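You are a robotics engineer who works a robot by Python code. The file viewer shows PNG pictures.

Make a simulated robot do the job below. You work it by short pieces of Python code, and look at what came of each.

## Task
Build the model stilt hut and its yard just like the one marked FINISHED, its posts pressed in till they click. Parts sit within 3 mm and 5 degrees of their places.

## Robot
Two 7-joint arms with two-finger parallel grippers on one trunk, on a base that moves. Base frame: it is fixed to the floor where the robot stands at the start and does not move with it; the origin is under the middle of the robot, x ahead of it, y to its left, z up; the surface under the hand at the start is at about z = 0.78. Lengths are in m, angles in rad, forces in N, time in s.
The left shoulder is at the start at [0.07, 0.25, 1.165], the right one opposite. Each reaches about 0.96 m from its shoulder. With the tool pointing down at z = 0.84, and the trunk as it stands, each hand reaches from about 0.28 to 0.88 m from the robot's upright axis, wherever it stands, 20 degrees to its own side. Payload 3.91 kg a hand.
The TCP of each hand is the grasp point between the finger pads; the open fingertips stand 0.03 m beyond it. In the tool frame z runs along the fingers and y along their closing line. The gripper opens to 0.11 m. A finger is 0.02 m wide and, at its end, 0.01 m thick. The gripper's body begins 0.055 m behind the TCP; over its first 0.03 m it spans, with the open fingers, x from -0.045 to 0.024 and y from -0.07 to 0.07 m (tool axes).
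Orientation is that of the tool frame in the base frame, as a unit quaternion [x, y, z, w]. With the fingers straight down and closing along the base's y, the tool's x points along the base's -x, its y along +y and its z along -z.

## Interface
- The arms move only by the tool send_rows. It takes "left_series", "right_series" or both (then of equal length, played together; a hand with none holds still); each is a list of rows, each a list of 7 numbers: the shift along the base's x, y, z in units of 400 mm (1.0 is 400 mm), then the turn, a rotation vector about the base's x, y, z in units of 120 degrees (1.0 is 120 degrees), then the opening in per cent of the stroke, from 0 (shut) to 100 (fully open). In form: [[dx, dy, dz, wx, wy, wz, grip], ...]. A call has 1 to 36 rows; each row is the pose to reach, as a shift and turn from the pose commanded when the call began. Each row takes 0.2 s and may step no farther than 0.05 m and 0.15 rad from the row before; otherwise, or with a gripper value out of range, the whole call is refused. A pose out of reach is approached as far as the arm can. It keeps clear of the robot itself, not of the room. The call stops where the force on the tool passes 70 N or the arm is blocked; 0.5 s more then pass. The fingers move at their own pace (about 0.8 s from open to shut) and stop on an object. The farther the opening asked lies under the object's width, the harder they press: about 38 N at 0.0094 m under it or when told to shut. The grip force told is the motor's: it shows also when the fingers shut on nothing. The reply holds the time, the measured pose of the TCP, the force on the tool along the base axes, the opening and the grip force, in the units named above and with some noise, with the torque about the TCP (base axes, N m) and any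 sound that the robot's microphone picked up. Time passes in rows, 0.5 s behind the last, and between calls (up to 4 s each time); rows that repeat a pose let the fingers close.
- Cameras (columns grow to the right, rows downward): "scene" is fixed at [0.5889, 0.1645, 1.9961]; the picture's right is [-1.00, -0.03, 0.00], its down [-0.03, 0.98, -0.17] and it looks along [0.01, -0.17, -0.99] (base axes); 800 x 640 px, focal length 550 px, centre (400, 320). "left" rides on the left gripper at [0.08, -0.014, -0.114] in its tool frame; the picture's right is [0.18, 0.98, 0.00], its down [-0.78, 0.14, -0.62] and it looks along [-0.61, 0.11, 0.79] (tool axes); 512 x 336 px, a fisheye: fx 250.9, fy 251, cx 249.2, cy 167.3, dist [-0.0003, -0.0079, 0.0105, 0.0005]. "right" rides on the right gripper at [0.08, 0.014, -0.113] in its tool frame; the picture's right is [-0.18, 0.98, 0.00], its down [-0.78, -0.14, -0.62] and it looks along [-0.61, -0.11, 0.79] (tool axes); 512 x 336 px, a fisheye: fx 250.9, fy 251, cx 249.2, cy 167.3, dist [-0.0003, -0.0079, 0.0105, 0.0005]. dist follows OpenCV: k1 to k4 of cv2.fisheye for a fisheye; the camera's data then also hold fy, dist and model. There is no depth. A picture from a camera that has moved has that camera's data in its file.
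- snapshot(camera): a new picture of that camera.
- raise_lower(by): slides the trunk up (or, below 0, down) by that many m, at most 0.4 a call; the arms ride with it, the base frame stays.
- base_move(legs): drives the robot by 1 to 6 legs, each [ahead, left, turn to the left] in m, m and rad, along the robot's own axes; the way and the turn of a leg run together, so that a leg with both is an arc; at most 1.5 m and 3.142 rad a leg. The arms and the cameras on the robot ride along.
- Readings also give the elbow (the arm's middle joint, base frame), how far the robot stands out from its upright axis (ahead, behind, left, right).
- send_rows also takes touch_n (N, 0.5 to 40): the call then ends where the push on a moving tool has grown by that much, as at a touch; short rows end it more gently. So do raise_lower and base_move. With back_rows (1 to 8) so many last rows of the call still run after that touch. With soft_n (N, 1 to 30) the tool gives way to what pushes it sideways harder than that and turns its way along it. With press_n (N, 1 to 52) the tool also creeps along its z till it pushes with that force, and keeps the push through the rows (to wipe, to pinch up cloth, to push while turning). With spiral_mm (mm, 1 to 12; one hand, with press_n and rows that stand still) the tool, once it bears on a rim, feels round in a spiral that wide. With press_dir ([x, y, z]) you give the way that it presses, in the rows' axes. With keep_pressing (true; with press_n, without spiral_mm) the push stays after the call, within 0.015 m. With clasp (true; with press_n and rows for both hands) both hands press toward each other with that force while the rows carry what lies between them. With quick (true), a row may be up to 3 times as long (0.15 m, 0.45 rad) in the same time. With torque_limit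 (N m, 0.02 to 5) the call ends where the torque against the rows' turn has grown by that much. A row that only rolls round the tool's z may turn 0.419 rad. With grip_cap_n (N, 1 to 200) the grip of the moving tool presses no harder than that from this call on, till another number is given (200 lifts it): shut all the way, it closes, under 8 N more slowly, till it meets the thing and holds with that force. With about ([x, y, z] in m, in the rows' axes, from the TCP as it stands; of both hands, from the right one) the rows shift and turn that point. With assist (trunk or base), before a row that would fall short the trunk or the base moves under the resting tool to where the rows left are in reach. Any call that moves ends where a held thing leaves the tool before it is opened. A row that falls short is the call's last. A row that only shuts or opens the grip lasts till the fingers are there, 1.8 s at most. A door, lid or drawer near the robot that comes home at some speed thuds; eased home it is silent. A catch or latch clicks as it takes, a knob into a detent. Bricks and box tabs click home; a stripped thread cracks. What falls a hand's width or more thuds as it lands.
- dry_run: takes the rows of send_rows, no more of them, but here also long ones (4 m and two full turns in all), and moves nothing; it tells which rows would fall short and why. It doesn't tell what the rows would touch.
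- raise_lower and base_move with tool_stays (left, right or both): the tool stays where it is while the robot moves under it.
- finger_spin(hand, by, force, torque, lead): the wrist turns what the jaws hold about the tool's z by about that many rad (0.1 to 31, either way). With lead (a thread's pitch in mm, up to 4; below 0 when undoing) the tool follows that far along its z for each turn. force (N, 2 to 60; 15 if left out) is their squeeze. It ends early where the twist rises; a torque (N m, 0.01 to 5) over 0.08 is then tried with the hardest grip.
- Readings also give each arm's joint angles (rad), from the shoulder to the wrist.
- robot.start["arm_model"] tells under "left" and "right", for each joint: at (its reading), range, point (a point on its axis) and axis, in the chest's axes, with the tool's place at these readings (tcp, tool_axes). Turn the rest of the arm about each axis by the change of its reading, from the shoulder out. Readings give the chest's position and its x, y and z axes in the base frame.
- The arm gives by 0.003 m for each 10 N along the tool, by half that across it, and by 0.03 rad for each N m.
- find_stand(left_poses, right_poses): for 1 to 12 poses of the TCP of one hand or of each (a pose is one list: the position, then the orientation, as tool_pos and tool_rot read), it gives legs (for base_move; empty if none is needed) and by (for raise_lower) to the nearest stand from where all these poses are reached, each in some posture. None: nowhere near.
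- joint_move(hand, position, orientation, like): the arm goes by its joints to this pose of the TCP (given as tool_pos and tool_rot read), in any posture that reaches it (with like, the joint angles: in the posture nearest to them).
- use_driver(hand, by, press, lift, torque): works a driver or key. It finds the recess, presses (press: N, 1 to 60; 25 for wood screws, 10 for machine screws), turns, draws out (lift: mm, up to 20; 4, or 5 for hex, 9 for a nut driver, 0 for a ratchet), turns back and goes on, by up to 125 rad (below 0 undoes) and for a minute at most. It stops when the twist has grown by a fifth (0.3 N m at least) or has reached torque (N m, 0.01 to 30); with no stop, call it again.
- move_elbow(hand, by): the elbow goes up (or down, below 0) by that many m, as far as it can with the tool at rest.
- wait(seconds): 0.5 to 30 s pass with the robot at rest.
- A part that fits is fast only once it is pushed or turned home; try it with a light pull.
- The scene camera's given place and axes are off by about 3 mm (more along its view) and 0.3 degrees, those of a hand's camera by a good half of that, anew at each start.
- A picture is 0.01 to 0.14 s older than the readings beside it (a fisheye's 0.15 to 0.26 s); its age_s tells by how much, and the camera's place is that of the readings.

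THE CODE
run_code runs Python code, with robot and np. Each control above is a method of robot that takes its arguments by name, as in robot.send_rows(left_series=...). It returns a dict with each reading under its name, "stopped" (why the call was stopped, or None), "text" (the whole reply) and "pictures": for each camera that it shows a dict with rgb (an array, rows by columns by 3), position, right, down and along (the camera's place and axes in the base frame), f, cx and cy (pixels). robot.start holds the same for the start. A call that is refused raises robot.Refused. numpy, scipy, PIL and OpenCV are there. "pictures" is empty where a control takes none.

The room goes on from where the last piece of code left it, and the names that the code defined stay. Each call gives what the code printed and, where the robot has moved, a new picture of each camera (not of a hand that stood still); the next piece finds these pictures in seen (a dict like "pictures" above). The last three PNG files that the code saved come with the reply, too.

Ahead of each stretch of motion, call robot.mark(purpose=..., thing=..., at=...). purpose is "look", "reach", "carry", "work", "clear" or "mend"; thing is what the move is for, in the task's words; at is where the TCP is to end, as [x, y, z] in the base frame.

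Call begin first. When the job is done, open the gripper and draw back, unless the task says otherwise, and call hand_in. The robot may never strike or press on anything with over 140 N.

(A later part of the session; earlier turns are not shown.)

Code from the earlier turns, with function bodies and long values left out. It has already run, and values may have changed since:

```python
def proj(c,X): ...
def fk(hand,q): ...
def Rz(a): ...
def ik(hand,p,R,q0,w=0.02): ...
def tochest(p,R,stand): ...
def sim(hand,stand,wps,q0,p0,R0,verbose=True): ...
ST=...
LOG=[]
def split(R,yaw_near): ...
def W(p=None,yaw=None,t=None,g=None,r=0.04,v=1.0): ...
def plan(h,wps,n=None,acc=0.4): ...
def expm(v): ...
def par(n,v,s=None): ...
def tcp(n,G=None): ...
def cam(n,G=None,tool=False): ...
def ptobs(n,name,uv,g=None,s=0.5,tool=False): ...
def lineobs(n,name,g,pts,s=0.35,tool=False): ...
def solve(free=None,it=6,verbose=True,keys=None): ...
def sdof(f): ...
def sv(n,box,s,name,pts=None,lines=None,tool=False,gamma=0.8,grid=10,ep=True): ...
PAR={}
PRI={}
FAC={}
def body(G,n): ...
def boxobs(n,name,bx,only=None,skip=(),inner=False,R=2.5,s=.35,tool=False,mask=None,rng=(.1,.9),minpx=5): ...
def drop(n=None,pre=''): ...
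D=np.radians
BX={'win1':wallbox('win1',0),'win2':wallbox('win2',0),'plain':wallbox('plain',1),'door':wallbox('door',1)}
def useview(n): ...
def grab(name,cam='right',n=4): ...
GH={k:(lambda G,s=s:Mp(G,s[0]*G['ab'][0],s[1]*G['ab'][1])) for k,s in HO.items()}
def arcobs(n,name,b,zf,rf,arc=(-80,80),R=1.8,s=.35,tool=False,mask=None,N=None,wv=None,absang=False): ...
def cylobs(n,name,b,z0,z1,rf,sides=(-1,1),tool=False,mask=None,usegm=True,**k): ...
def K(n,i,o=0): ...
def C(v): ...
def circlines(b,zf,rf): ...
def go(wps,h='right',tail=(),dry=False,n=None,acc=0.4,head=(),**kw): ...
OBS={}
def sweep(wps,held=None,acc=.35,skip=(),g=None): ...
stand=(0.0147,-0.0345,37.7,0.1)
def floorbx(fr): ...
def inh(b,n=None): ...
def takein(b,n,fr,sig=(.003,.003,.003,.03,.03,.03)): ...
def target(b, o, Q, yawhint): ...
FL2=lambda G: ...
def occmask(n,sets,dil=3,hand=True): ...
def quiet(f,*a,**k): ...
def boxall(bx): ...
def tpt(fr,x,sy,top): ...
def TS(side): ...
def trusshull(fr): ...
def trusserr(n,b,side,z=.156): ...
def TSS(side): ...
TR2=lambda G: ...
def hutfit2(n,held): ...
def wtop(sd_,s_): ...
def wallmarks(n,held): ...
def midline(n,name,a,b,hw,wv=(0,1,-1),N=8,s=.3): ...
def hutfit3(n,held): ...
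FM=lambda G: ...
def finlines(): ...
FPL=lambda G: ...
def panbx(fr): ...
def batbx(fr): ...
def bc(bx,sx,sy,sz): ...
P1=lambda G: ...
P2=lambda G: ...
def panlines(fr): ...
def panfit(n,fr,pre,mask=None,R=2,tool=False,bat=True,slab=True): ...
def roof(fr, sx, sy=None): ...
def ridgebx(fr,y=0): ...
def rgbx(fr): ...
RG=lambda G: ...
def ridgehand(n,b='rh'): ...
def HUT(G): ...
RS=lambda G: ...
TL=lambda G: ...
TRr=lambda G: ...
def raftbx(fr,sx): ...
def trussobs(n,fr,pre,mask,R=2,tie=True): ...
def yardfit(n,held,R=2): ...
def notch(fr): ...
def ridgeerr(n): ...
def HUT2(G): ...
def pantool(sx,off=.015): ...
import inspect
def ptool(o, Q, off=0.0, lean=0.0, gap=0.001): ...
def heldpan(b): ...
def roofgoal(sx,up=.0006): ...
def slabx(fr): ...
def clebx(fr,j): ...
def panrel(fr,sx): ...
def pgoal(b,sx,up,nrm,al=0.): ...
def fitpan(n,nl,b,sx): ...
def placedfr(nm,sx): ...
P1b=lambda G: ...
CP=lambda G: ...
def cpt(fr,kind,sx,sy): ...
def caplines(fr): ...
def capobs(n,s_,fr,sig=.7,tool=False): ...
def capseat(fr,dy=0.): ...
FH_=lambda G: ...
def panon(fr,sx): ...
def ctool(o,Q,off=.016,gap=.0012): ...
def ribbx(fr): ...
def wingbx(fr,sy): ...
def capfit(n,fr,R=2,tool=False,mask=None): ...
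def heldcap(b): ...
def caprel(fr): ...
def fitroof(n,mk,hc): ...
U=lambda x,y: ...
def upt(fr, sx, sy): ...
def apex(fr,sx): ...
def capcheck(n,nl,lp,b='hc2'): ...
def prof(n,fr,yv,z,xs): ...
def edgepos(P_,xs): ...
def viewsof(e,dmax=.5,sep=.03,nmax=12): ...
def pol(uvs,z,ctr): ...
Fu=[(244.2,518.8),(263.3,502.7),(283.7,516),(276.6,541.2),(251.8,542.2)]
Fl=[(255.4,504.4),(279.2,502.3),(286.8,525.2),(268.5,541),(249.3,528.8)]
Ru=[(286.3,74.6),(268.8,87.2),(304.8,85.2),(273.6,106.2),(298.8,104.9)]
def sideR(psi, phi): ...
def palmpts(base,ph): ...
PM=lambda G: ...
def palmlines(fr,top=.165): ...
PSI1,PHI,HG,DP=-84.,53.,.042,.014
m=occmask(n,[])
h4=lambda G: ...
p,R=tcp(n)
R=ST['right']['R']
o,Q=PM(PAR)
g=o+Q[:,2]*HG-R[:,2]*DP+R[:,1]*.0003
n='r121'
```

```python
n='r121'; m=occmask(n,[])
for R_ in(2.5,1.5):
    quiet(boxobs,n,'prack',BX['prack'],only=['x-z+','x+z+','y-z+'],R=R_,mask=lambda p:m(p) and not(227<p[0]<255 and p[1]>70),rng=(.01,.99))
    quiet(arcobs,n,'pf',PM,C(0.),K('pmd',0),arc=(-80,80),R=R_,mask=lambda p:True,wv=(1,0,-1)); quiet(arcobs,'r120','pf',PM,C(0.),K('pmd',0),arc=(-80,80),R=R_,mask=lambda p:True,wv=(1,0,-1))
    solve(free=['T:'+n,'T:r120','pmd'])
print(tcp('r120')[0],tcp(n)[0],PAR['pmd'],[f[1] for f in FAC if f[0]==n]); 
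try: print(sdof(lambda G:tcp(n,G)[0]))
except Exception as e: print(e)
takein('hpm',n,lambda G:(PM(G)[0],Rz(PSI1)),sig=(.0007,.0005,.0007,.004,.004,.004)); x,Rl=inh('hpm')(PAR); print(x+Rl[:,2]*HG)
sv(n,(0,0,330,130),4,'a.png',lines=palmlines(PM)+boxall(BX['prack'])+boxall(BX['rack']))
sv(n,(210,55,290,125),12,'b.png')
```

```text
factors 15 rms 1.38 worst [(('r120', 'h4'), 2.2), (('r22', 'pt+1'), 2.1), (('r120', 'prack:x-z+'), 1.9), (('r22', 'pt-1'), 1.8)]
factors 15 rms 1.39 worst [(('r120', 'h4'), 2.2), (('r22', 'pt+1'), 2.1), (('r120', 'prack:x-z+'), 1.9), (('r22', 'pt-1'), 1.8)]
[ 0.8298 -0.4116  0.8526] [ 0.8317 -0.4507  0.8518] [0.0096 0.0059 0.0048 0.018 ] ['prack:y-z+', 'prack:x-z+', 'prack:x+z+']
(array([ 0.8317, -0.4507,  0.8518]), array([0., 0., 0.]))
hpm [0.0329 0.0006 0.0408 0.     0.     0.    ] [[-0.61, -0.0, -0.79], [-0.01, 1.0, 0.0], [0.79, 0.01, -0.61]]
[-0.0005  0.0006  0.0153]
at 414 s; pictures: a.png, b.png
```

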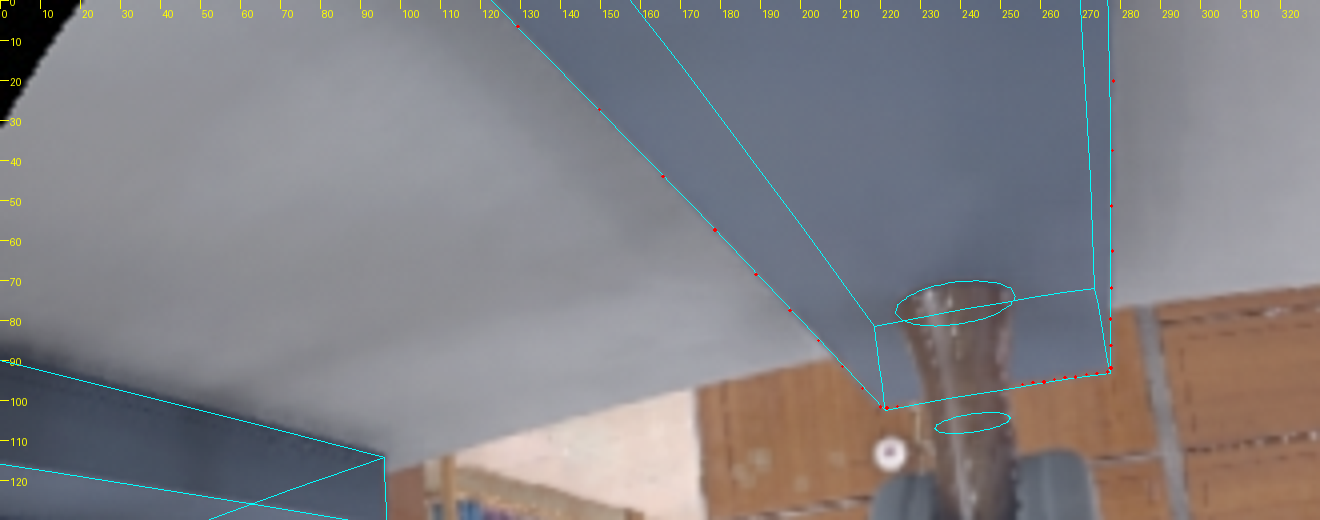

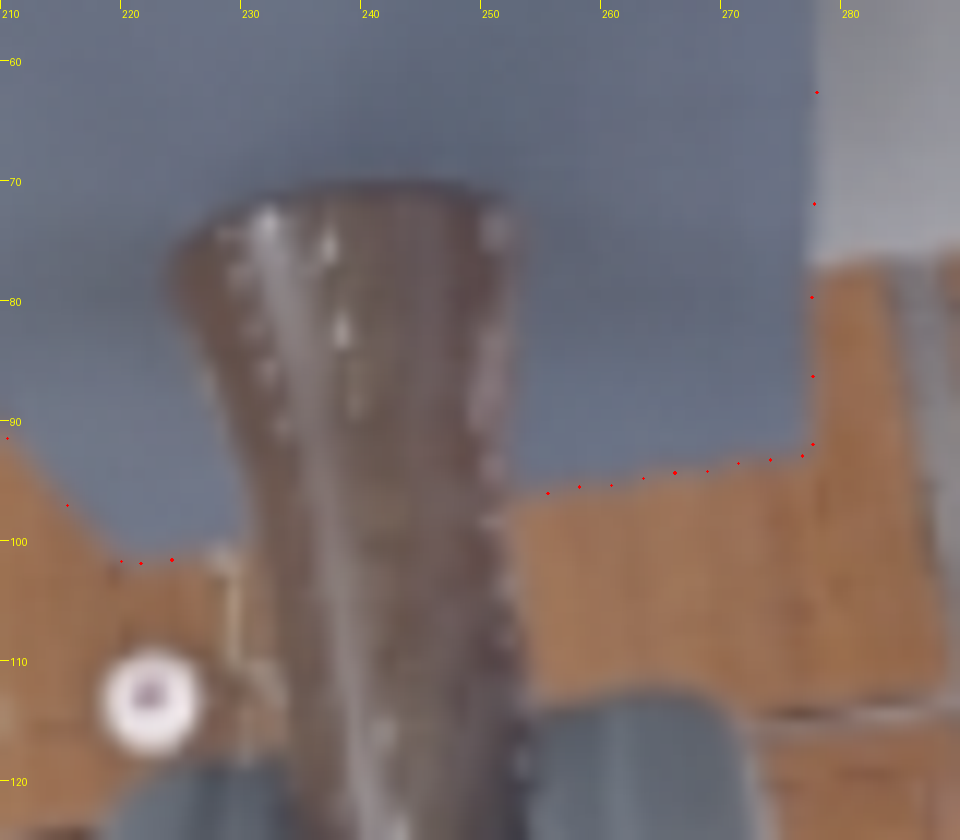

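```python
useview('r121')
PSI2=PSI1+4.2-144; PT=lambda G:(GH['palm'](G),Rz(PSI2))
pt,yt,tt=target('hpm',*PT(PAR),-224); print(pt,yt,tt)
x,Rl=inh('hpm')(PAR); HPM=palmpts([0,0,0],-13.5-PSI1); HPM[:,:3]=HPM[:,:3]@Rl.T+x
OBS.pop('palm'); OBS.pop('crown')
p=ST['right']['p']; y0,t0=ST['right']['yaw'],ST['right']['t']; ey=HUT2(PAR)[1][:,1]
tl=lambda psi,phi:split(sideR(psi,phi),psi)[1]
wps=[W(p+[0,0,.05],r=.018,v=.3),W([.75,-.30,.925],yaw=-130,t=tl(-130,47),r=.05,v=.75),W([.66,-.08,.925],yaw=-180,t=tl(-180,46),r=.05,v=.75),W(pt-ey*.09+[.01,0,.05],yaw=yt,t=tt,r=.04,v=.7),W(pt-ey*.018+[0,0,.03],v=.5)]
sweep(wps,HPM,acc=.15); rr=go(wps,dry=True,acc=.15,tail=[0])
rows,_=plan('right',wps,None,.15); s=ST['right']
sim('right',stand,[(str(i),s['p']+np.array(w[:3])*.4,expm(np.array(w[3:6])*D(120))@s['R']) for i,w in enumerate(rows) if i%3==2 or i==len(rows)-1],np.array(LOG[-1]['right_joint angles']),s['p'],s['R']);
```

```text
[0.576  0.2085 0.8558] -223.41817699499015 [0.6307 0.6667 0.    ]
34 rows; nearest: [((-0.006, 0), ('held', 'prack')), ((0.01, 33), ('held', 'plate')), ((0.027, 0), ('hand', 'prack')), ((0.034, 33), ('held', 'panB')), ((0.038, 33), ('held', 'capseat')), ((0.042, 33), ('held', 'ridge'))]
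35 rows: every row is in reach
  2        [ 1.25  1.29 -1.95  1.17 -2.2   1.42 -0.84] err 0.0000 elbow [ 0.55 -0.42  1.22]
  5        [ 1.3   1.32 -1.9   1.24 -2.12  1.56 -0.76] err 0.0000 elbow [ 0.54 -0.43  1.23]
  8        [ 1.31  1.27 -1.84  1.25 -1.91  1.73 -0.53] err 0.0000 elbow [ 0.55 -0.41  1.23]
  11       [ 1.31  1.21 -1.79  1.23 -1.69  1.87 -0.24] err 0.0000 elbow [ 0.56 -0.39  1.22]
  14       [ 1.29  1.17 -1.73  1.27 -1.46  1.89  0.14] err 0.0000 elbow [ 0.57 -0.38  1.22]
  17       [ 1.26  1.14 -1.67  1.32 -1.24  1.82  0.51] err 0.0000 elbow [ 0.58 -0.36  1.21]
  20       [ 1.23  1.09 -1.64  1.37 -1.04  1.68  0.85] err 0.0000 elbow [ 0.58 -0.35  1.2 ]
  23       [ 1.2   1.06 -1.61  1.44 -0.93  1.45  1.14] err 0.0000 elbow [ 0.58 -0.34  1.19]
  26       [ 1.16  1.01 -1.58  1.49 -0.86  1.19  1.38] err 0.0000 elbow [ 0.59 -0.32  1.17]
  29       [ 1.12  0.9  -1.57  1.49 -0.81  0.98  1.54] err 0.0000 elbow [ 0.59 -0.29  1.15]
  32       [ 1.12  0.8  -1.58  1.44 -0.83  0.93  1.58] err 0.0000 elbow [ 0.6  -0.25  1.14]
  33       [ 1.12  0.79 -1.58  1.43 -0.83  0.93  1.58] err 0.0000 elbow [ 0.6  -0.24  1.14]
at 414 s; pictures: scene
```

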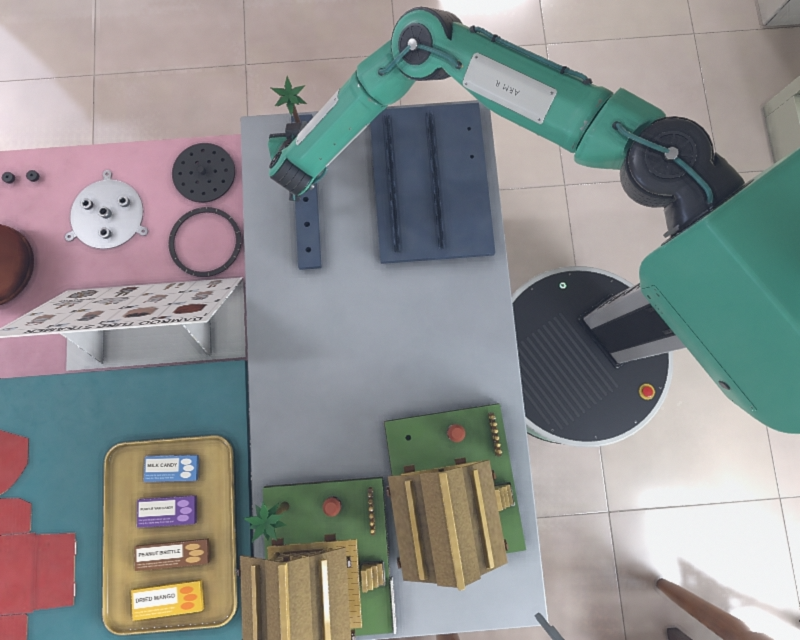

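```python
def armclr(wps,acc=.15,verbose=True):
    rows,_=plan('right',wps,None,acc); s=ST['right']; q=np.array(LOG[-1]['right_joint angles']); out=[]
    for i,w in enumerate(rows):
        p=s['p']+np.array(w[:3])*.4; R=expm(np.array(w[3:6])*D(120))@s['R']
        q,e,er=ik('right',*tochest(p,R,stand),q); J=[Rz(stand[2])@j+[stand[0],stand[1],1.1657+stand[3]] for j in fk('right',q)[2]]
        A,B_=J[3],J[5]; X=HPM[:,:3]@R.T+p; u=np.clip((X-A)@(B_-A)/((B_-A)@(B_-A)),0,1); d=np.linalg.norm(X-(A+u[:,None]*(B_-A)),axis=1)-HPM[:,3]
        out.append((i,round(float(d.min()),3),round(float(u[d.argmin()]),2),round(float(q[5]),2),round(float(J[3][2]),2)))
    if verbose: print(len(rows),out[::2])
    return min(o[1] for o in out)
print(armclr(wps))
```

```text
34 [(0, 0.122, 0.85, 1.38, 1.21), (2, 0.12, 0.84, 1.42, 1.22), (4, 0.115, 0.82, 1.51, 1.23), (6, 0.103, 0.77, 1.62, 1.23), (8, 0.086, 0.72, 1.73, 1.23), (10, 0.067, 0.68, 1.83, 1.22), (12, 0.055, 0.67, 1.9, 1.22), (14, 0.057, 0.66, 1.89, 1.22), (16, 0.061, 0.67, 1.85, 1.21), (18, 0.076, 0.69, 1.78, 1.21), (20, 0.096, 0.74, 1.69, 1.2), (22, 0.116, 0.81, 1.54, 1.19), (24, 0.125, 0.98, 1.36, 1.18), (26, 0.125, 1.0, 1.19, 1.17), (28, 0.125, 1.0, 1.03, 1.16), (30, 0.125, 1.0, 0.96, 1.15), (32, 0.125, 1.0, 0.93, 1.14)]
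0.055
at 414 s; pictures: none, as the robot has not moved
```

```python
wps=[W(p+[0,0,.05],r=.018,v=.3),W([.70,-.17,.915],yaw=-154,t=tl(-154,22),r=.08,v=.75),W(pt-ey*.09+[.01,0,.045],yaw=yt,t=tt,r=.04,v=.7),W(pt-ey*.018+[0,0,.03],v=.5)]
print(armclr(wps)); sweep(wps,HPM,acc=.15); rr=go(wps,dry=True,acc=.15,tail=[0])
rows,_=plan('right',wps,None,.15); print([np.round(np.array(w[:3])*400).tolist() for w in rows[:7]])
```

```text
36 [(0, 0.122, 0.85, 1.38, 1.21), (2, 0.12, 0.84, 1.42, 1.22), (4, 0.116, 0.82, 1.49, 1.23), (6, 0.107, 0.78, 1.53, 1.23), (8, 0.098, 0.75, 1.57, 1.24), (10, 0.092, 0.74, 1.59, 1.24), (12, 0.091, 0.73, 1.59, 1.23), (14, 0.093, 0.73, 1.57, 1.23), (16, 0.096, 0.74, 1.54, 1.23), (18, 0.105, 0.77, 1.48, 1.22), (20, 0.115, 0.8, 1.41, 1.22), (22, 0.124, 0.85, 1.33, 1.21), (24, 0.125, 1.0, 1.25, 1.2), (26, 0.125, 1.0, 1.17, 1.19), (28, 0.125, 1.0, 1.08, 1.18), (30, 0.125, 1.0, 1.01, 1.16), (32, 0.125, 1.0, 0.95, 1.15), (34, 0.125, 1.0, 0.93, 1.14)]
0.091
36 rows; nearest: [((-0.006, 0), ('held', 'prack')), ((0.01, 35), ('held', 'plate')), ((0.027, 0), ('hand', 'prack')), ((0.034, 35), ('held', 'panB')), ((0.038, 35), ('held', 'capseat')), ((0.042, 35), ('held', 'ridge'))]
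Traceback (most recent call last):
  File "code279", line 2, in <module>
    print(armclr(wps)); sweep(wps,HPM,acc=.15); rr=go(wps,dry=True,acc=.15,tail=[0])
                                                   ~~^^^^^^^^^^^^^^^^^^^^^^^^^^^^^^^
  File "code43", line 12, in go
    r=robot.dry_run(**{h+'_series':rows}); print(len(rows),'rows:',r['text']); return r
Refused: the rows must be a list of 1 to 36 entries
at 414 s; pictures: none, as the robot has not moved
```

```python
wps=[W(p+[0,0,.05],r=.018,v=.3),W([.70,-.17,.915],yaw=-154,t=tl(-154,22),r=.08,v=.82),W(pt-ey*.09+[.01,0,.045],yaw=yt,t=tt,r=.04,v=.78),W(pt-ey*.018+[0,0,.03],v=.5)]
rr=go(wps,dry=True,acc=.15,tail=[0]); assert 'every row' in rr['text']
rows,_=plan('right',wps,None,.15); print([np.round(np.array(w[:3])*400).tolist() for w in rows[:7]])
robot.mark(purpose='carry',thing='palm',at=[float(x) for x in pt])
r=go(wps,acc=.15,tail=[0])
grab('r122','right'); grab('s47','scene'); n='r122'
sv(n,(120,0,380,200),5,'a.png',lines=palmlines(inh('hpm',n))+boxall(BX['plate'])+boxall(floorbx(FL2))+[circlines(PT,C(0.),C(.0051))])
sv('s47',(340,380,480,490),8,'b.png')
```

```text
35 rows: every row is in reach
[[0.0, 0.0, 3.0], [0.0, 0.0, 13.0], [0.0, 0.0, 27.0], [-1.0, 2.0, 42.0], [-7.0, 14.0, 51.0], [-15.0, 32.0, 51.0], [-25.0, 53.0, 53.0]]
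grip [0, 0, 0, 0, 0, 0, 0, 0, 0, 0, 0, 0, 0, 0, 0, 0, 0, 0, 0, 0, 0, 0, 0, 0, 0, 0, 0, 0, 0, 0, 0, 0, 0, 0, 0]
t 421.4 stop: None | est [0.5792 0.1908 0.8858] -223.42 read [0.5782 0.192  0.8871] yaw -223.29 tilt [36.04 38.05] 
    F [1.3, -0.5, 0.5] Tq [-0.02, 0.01, -0.01] w 0.0118 gf 38.1 q [1.148, 0.803, -1.628, 1.468, -0.819, 0.892, 1.58] elb [0.6004, -0.2438, 1.1496]
at 421 s; pictures: scene, right, a.png, b.png
```

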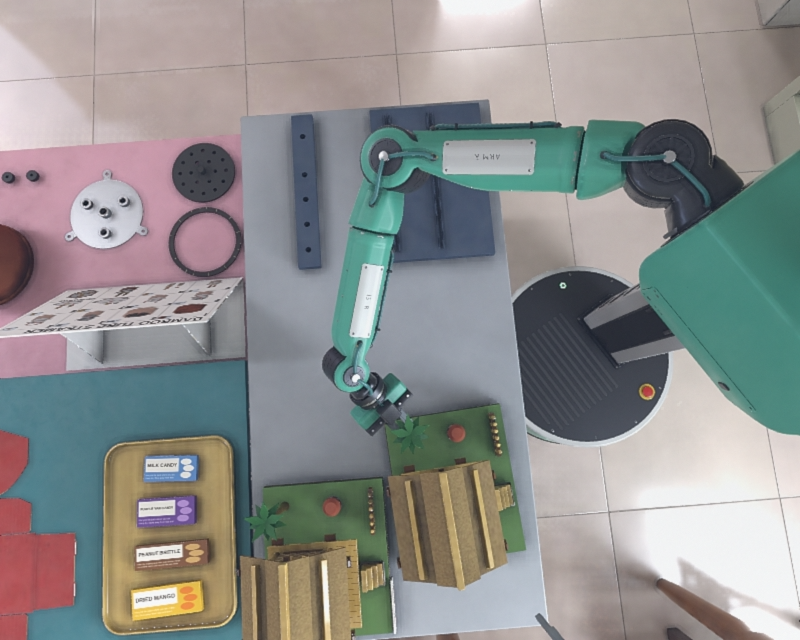

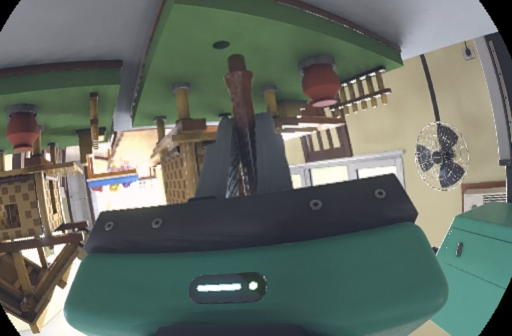

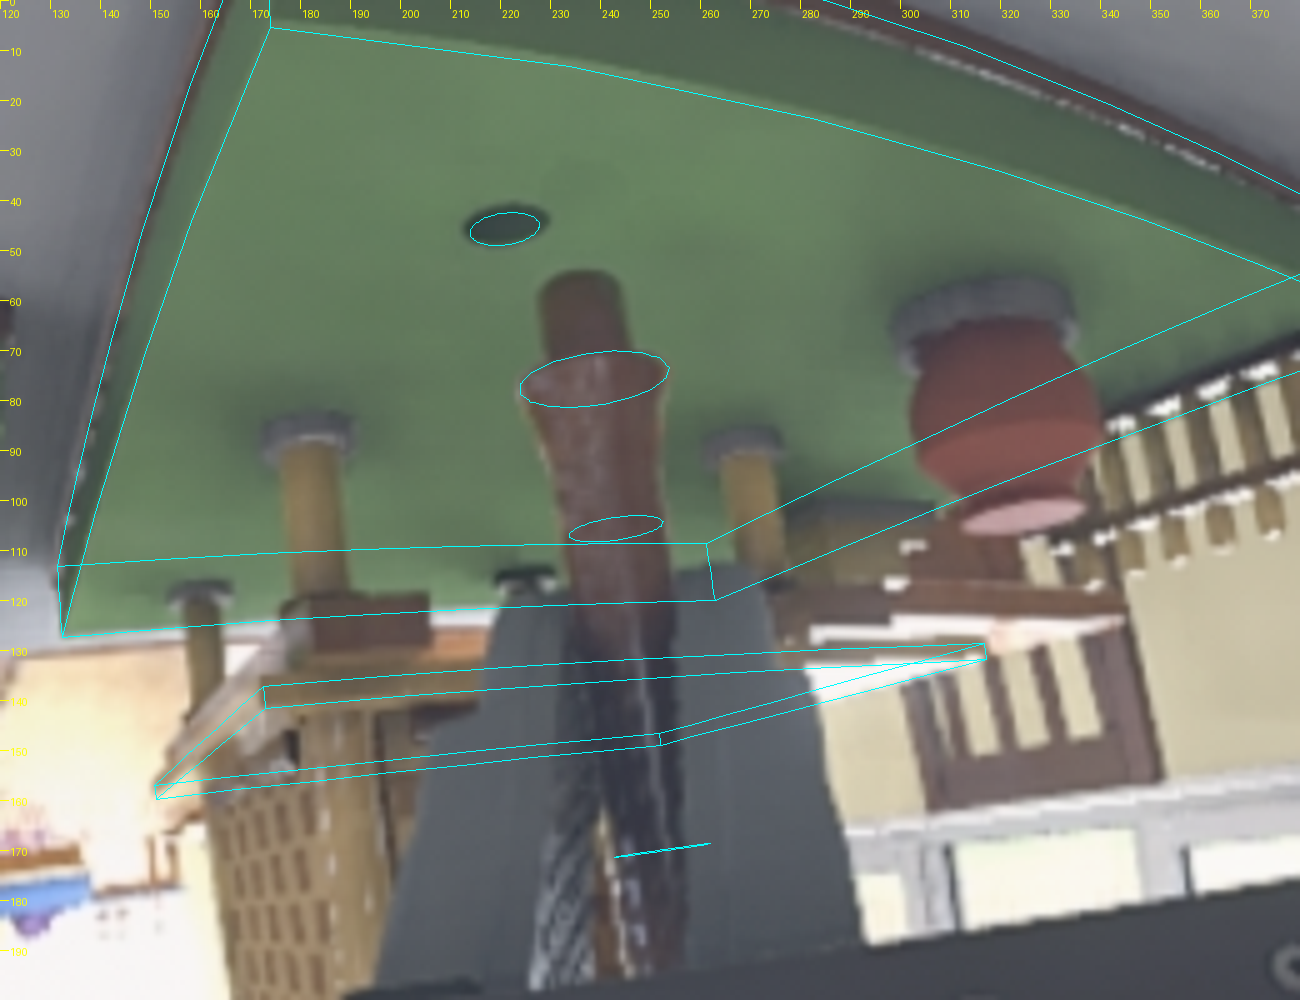

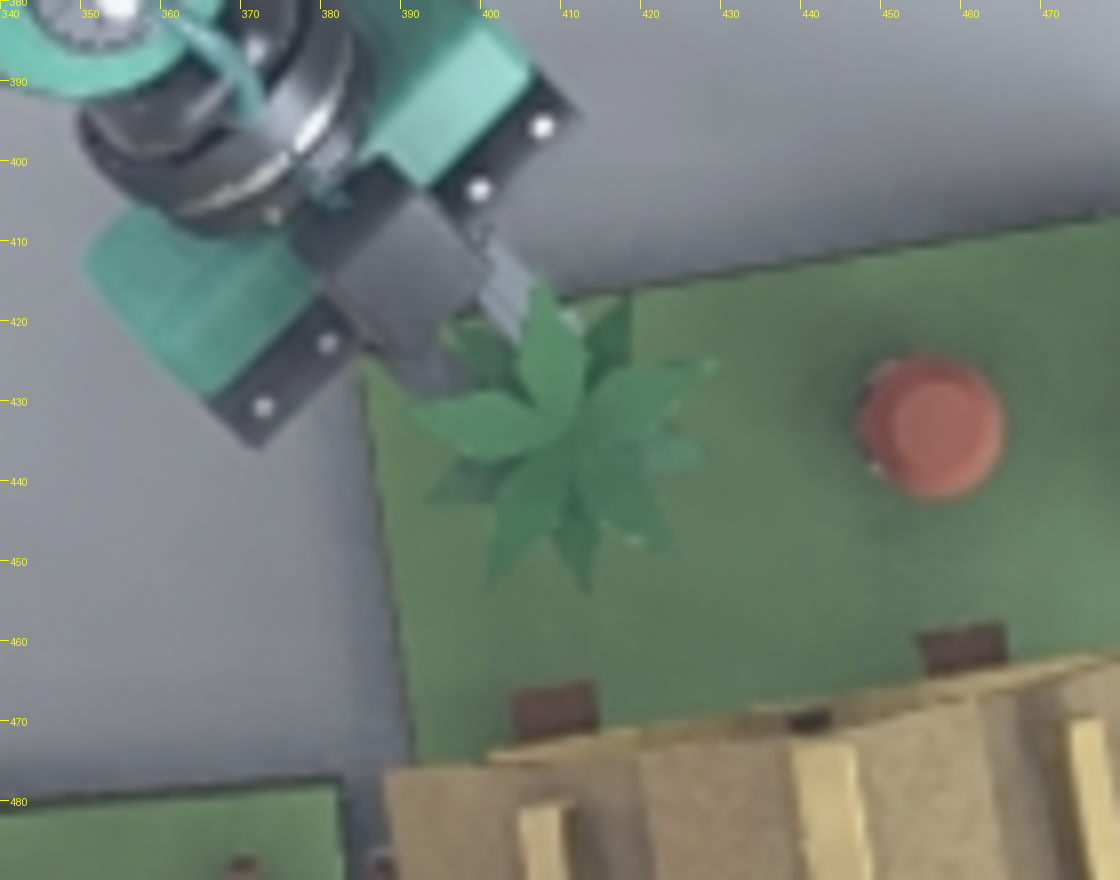

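```python
n='r122'; par('pin',[.0053,-.015,.006],[.001,.004,.001]); HM=inh('hpm',n)
def palmmask(n,b='hpm'):
    o,Q=inh(b,n)(PAR); a=np.linspace(0,6.28,12); return occmask(n,[np.array([o+Q@[r*np.cos(t),r*np.sin(t),z] for t in a for r,z in((.006,-.016),(.01,0),(.007,.1))])],dil=2)
def jarmask(p): return not(296<p[0]<420 and 52<p[1]<125)
def holefit(n,R_):
    m=palmmask(n)
    quiet(boxobs,n,'plate',BX['plate'],only=['x+z+','y-z+','y+z+'],R=R_,rng=(.02,.98),mask=lambda p:m(p) and (p[1]<112 or 136<p[0]<150) and p[0]<392)
    quiet(boxobs,n,'fl2',floorbx(FL2),only=['y-z+','y-z-'],R=R_,mask=lambda p:m(p) and p[0]<215,rng=(.03,.97))
    quiet(arcobs,n,'hole',PT,C(0.),K('pin',2),arc=(0,345),R=R_,mask=m,s=.3)
def pinfit(n,R_):
    quiet(cylobs,n,'pin',inh('hpm'),C(-.0125),C(-.0045),K('pin',0),usegm=False,R=R_,tool=True,wv=(1,-1,0))
    quiet(cylobs,n,'tr',inh('hpm'),C(.016),C(.024),K('pmd',1),usegm=False,R=R_,tool=True,wv=(1,-1,0))
ptobs(n,'hc',(221.3,44.8),GH['palm'],.5)
for R_ in(3,1.5):
    holefit(n,R_); pinfit(n,R_); solve(free=['T:'+n,'pin','hpm'])
print([f[1] for f in FAC if f[0]==n]); print(PAR['pin'],PAR['hpm'],tcp(n)[0])
def pinlines(fr): return palmlines(fr)+[circlines(fr,K('pin',1),K('pin',0))]
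sv(n,(200,30,280,125),12,'a.png',lines=pinlines(HM)+[circlines(PT,C(0.),K('pin',2))])
sv(n,(110,0,420,170),4.2,'b.png',lines=boxall(BX['plate'])+boxall(floorbx(FL2)))
def pinrel(fr):
    o,Q=fr(PAR); ot,Qt=PT(PAR); print('pin end rel. hole [forward, left, up] mm',(Qt.T@(o+Q[:,2]*PAR['pin'][1]-ot)*1e3).round(1),'axis deg',np.degrees(Qt.T@Q[:,2])[:2].round(2))
pinrel(HM)
c=cam('s47'); o,Q=HM(PAR); print('crown predicted',(o+Q[:,2]*.185).round(4)); pol([(390.8,430.8),(407.6,413.6),(430,424.8),(424.2,449.3),(401.2,453.8)],o[2]+.185,None); pol([(394.3,420.2),(418.8,416),(428.8,438.3),(413.2,454.5),(392.8,442.6)],o[2]+.152,None)
```

```text
factors 8 rms 0.42 worst []
factors 8 rms 0.43 worst []
['hc', 'plate:y-z+', 'plate:y+z+', 'plate:x+z+', 'fl2:y-z+', 'hole', 'pin-1', 'tr-1']
[ 0.0046 -0.015   0.0062] [ 0.0328  0.0011  0.0409  0.0007  0.0001 -0.0009] [0.5777 0.1922 0.888 ]
pin end rel. hole [forward, left, up] mm [-12.7  11.   17.1] axis deg [0.18 0.13]
crown predicted [0.5673 0.2    1.0221]
 centre [0.5667 0.2017 1.0221] r [0.0352 0.036  0.0373 0.0342 0.0368] ang [  -8.2  -79.5 -152.2  134.4   65. ]
 centre [0.568  0.2027 0.9891] r [0.037  0.0363 0.0352 0.0359 0.0334] ang [ -40.3 -115.6  170.2  102.    27.8]
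at 421 s; pictures: a.png, b.png
```

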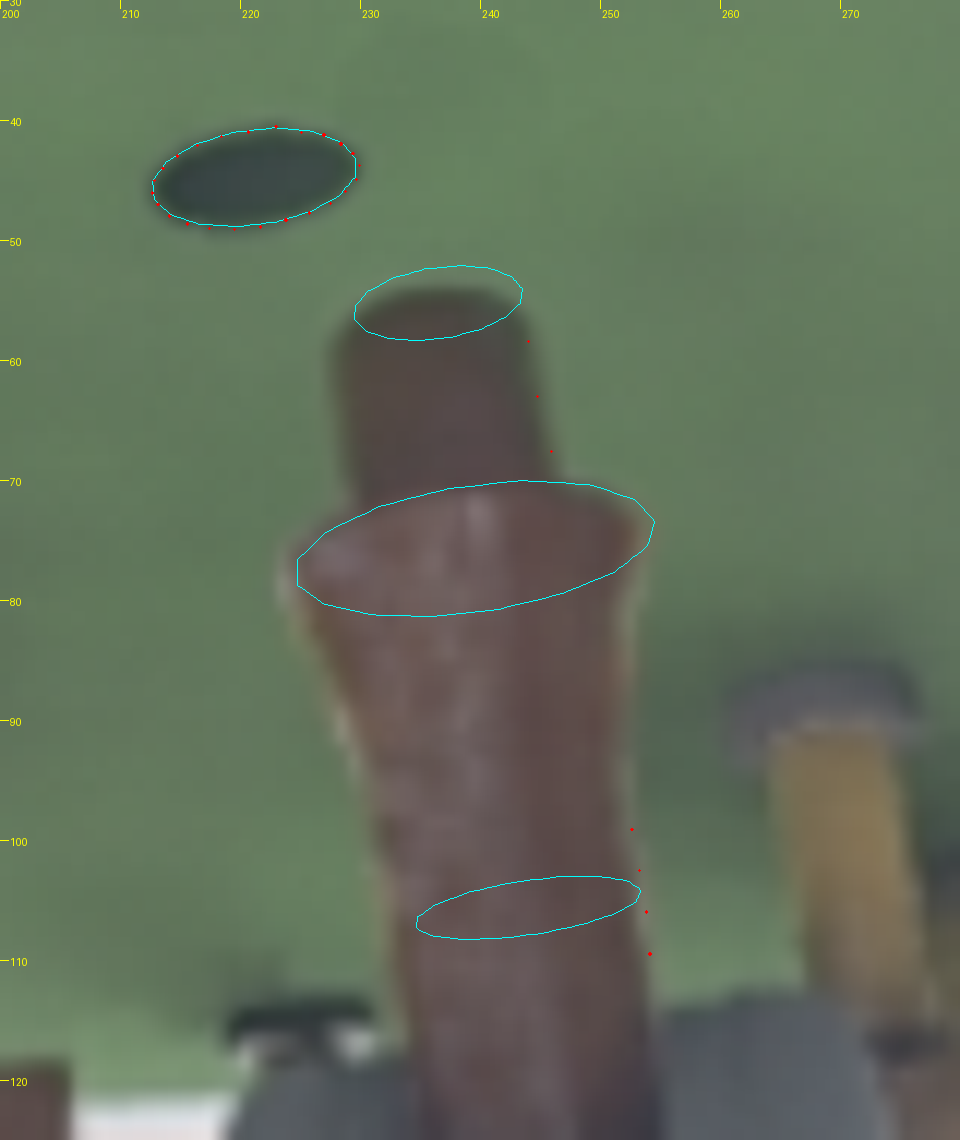

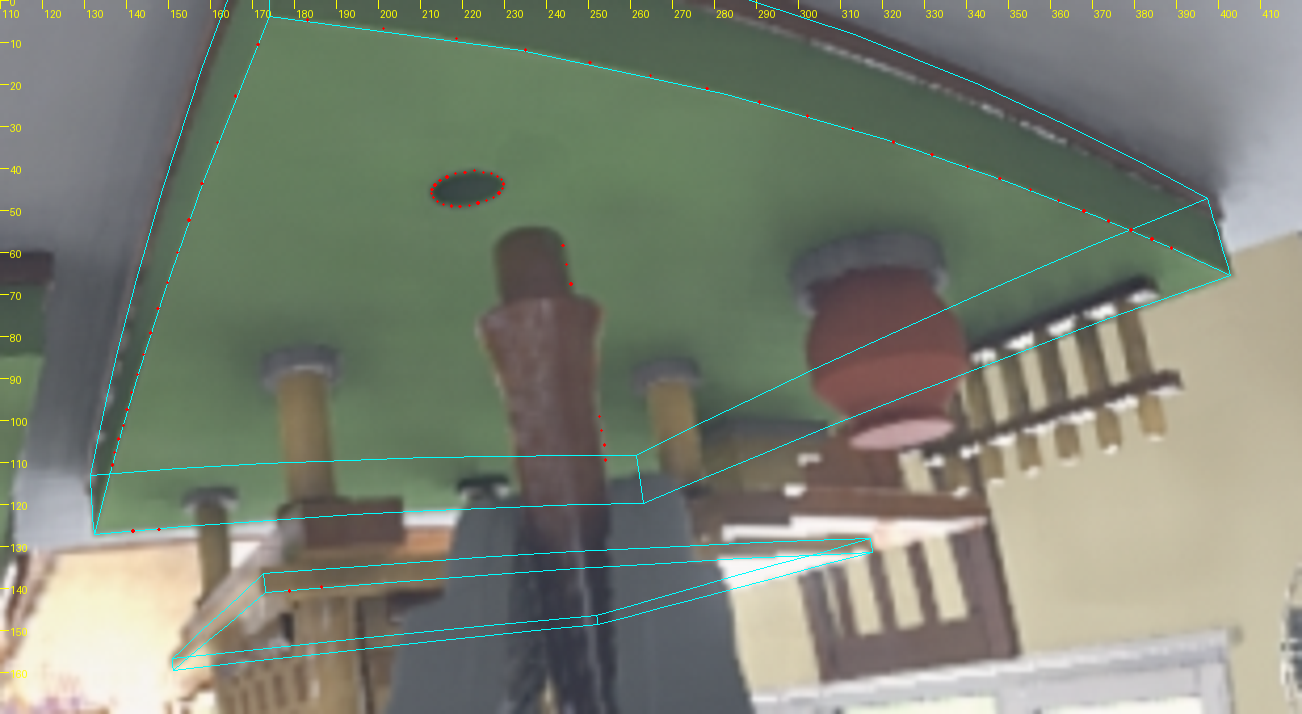

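```python
n='r122'; drop(n,'pin'); drop(n,'tr-'); 
par('crn',[.0363,.186,.036,.152],[.002,.005,.002,.005]); par('phF',[D(-12.7)],[.3]); par('phR',[D(-13.5)],[.3]); par('fpalm',[.8174,.3642,.8043,0,0,0],[.001,.001,.0005,.004,.004,1e-4]); FP=lambda G:body(G,'fpalm')
def tip(fr,ph,a,low,off=0.):
    def f(G):
        o,Q=fr(G); r_,z=G['crn'][2:4] if low else G['crn'][:2]; t=G[ph][0]+off+D(a); return o+Q@np.array([r_*np.cos(t),r_*np.sin(t),z])
    return f
def tips(n,fr,ph,U_,Lw,off=0.,s=.5,pre='tip'):
    for low,uvs in((0,U_),(1,Lw)):
        for j,uv in enumerate(uvs):
            c_=[(np.linalg.norm(proj(cam(n),[tip(fr,ph,72*k+36*low,low,off)(PAR)])[0]-uv),k) for k in range(5)]; k=min(c_)[1]
            ptobs(n,f'{pre}{low}{j}',uv,tip(fr,ph,72*k+36*low,low,off),s)
tips('s45',FP,'phF',Fu,Fl,pre='ft'); tips('s45',PM,'phR',[Ru[i] for i in(0,1,2,4)],[(306.5,103.6),(290.3,115.5)],pre='rt')
tips('r54',FP,'phF',[(484,159)],[(462.5,109.5),(460.7,139)],pre='ft',s=1.); tips('r112',FP,'phF',[(406.8,102.8)],[(393.3,61.7),(387,77.5),(388,97.8)],pre='ft',s=1.2)
solve(free=['crn','phF','phR','fpalm']); print(PAR['crn'],np.degrees(PAR['phF']),np.degrees(PAR['phR']),PAR['fpalm'])
tips('s47',HM,'phR',[(390.8,430.8),(407.6,413.6),(430,424.8),(424.2,449.3),(401.2,453.8)],[(394.3,420.2),(418.8,416),(413.2,454.5),(392.8,442.6)],off=-D(PSI1),s=.6)
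from_axis=lambda z:(lambda G:inh('hpm')(G)[0]+inh('hpm')(G)[1][:,2]*z)
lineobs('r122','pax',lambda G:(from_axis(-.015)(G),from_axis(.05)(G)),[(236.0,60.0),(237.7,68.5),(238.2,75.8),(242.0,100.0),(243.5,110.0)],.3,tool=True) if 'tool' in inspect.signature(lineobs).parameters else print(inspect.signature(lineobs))
PRI['hpm']=(np.array([.0329,.0003,.0408,0,0,0]),np.array([.0006,.0005,.0006,.006,.006,.02])); PAR['pin'][:2]=[.0053,-.0142]
solve(free=['T:r122','hpm']); print(PAR['hpm'],tcp(n)[0]); pinrel(HM); x,Rl=inh('hpm')(PAR); print('grasp pt',x+Rl[:,2]*HG)
sv(n,(200,30,280,125),12,'a.png',lines=pinlines(HM)+[circlines(PT,C(0.),K('pin',2))])
sv('s46',(395,425,421,450),30,'b.png',lines=[circlines(PT,C(0.),K('pin',2))])
```

```text
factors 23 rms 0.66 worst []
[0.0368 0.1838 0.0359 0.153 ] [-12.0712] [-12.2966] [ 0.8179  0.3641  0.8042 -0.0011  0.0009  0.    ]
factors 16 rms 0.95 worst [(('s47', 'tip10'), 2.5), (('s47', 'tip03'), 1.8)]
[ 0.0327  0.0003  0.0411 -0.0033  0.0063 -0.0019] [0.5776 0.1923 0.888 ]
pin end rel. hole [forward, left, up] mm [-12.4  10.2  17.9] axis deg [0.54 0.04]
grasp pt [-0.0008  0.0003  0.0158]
at 421 s; pictures: a.png, b.png
```

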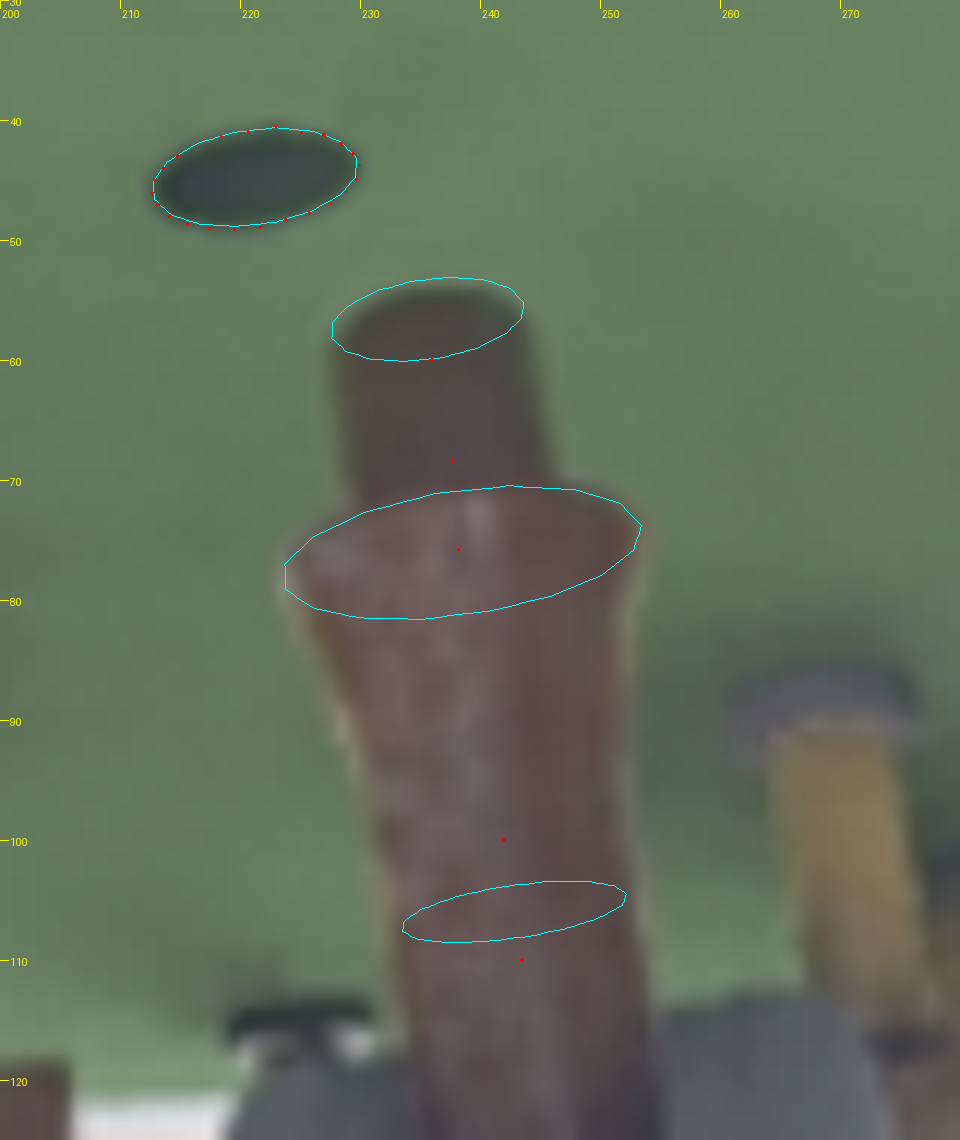

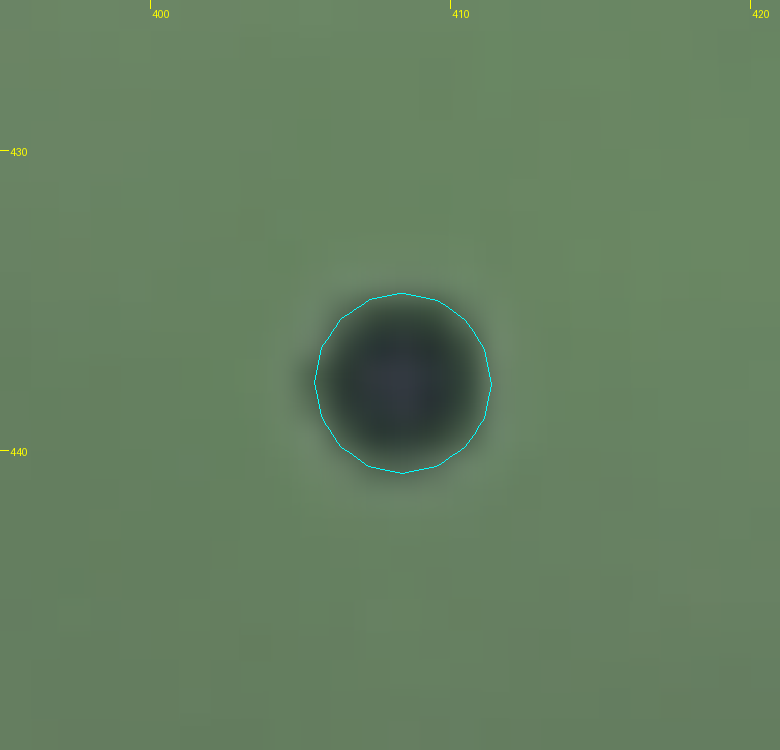

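```python
useview('r122'); o,Q=HM(PAR); d=PT(PAR)[0]-(o+Q[:,2]*PAR['pin'][1]); p=ST['right']['p']; print(d)
r=go([W(p+d+[0,0,.0045],v=.15)],acc=.1,tail=[0])
grab('r123','right'); grab('s48','scene'); n='r123'; HM=inh('hpm',n)
for R_ in(3,1.5):
    holefit(n,R_); solve(free=['T:'+n])
print([f[1] for f in FAC if f[0]==n],tcp(n)[0]); pinrel(HM)
sv(n,(205,30,270,90),16,'a.png',lines=pinlines(HM)+[circlines(PT,C(0.),K('pin',2))])
sv(n,(205,30,270,90),16,'b.png')
sv('s48',(380,412,440,472),14,'c.png',lines=[(HM(PAR)[0]+HM(PAR)[1][:,2]*.168,tip(HM,'phR',36*k,k%2,-D(PSI1))(PAR)) for k in range(10)])
```

```text
[-0.0018  0.0159 -0.0179]
grip [0, 0, 0, 0, 0, 0]
t 422.8 stop: None | est [0.5757 0.2083 0.8746] -223.41 read [0.5759 0.2075 0.8738] yaw -223.29 tilt [36.04 38.05] 
    F [0.5, 0.0, -0.6] Tq [-0.02, 0.0, 0.0] w 0.0118 gf 37.7 q [1.133, 0.757, -1.627, 1.419, -0.819, 0.885, 1.567] elb [0.5989, -0.2289, 1.1417]
factors 3 rms 1.86 worst [(('r123', 'plate:y+z+'), 3.2)]
factors 3 rms 1.83 worst [(('r123', 'plate:y+z+'), 3.1)]
['plate:y-z+', 'plate:y+z+', 'plate:x+z+'] [0.576  0.2078 0.8739]
pin end rel. hole [forward, left, up] mm [-0.5  0.2  3.8] axis deg [0.54 0.06]
at 423 s; pictures: scene, right, a.png, b.png, c.png
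```

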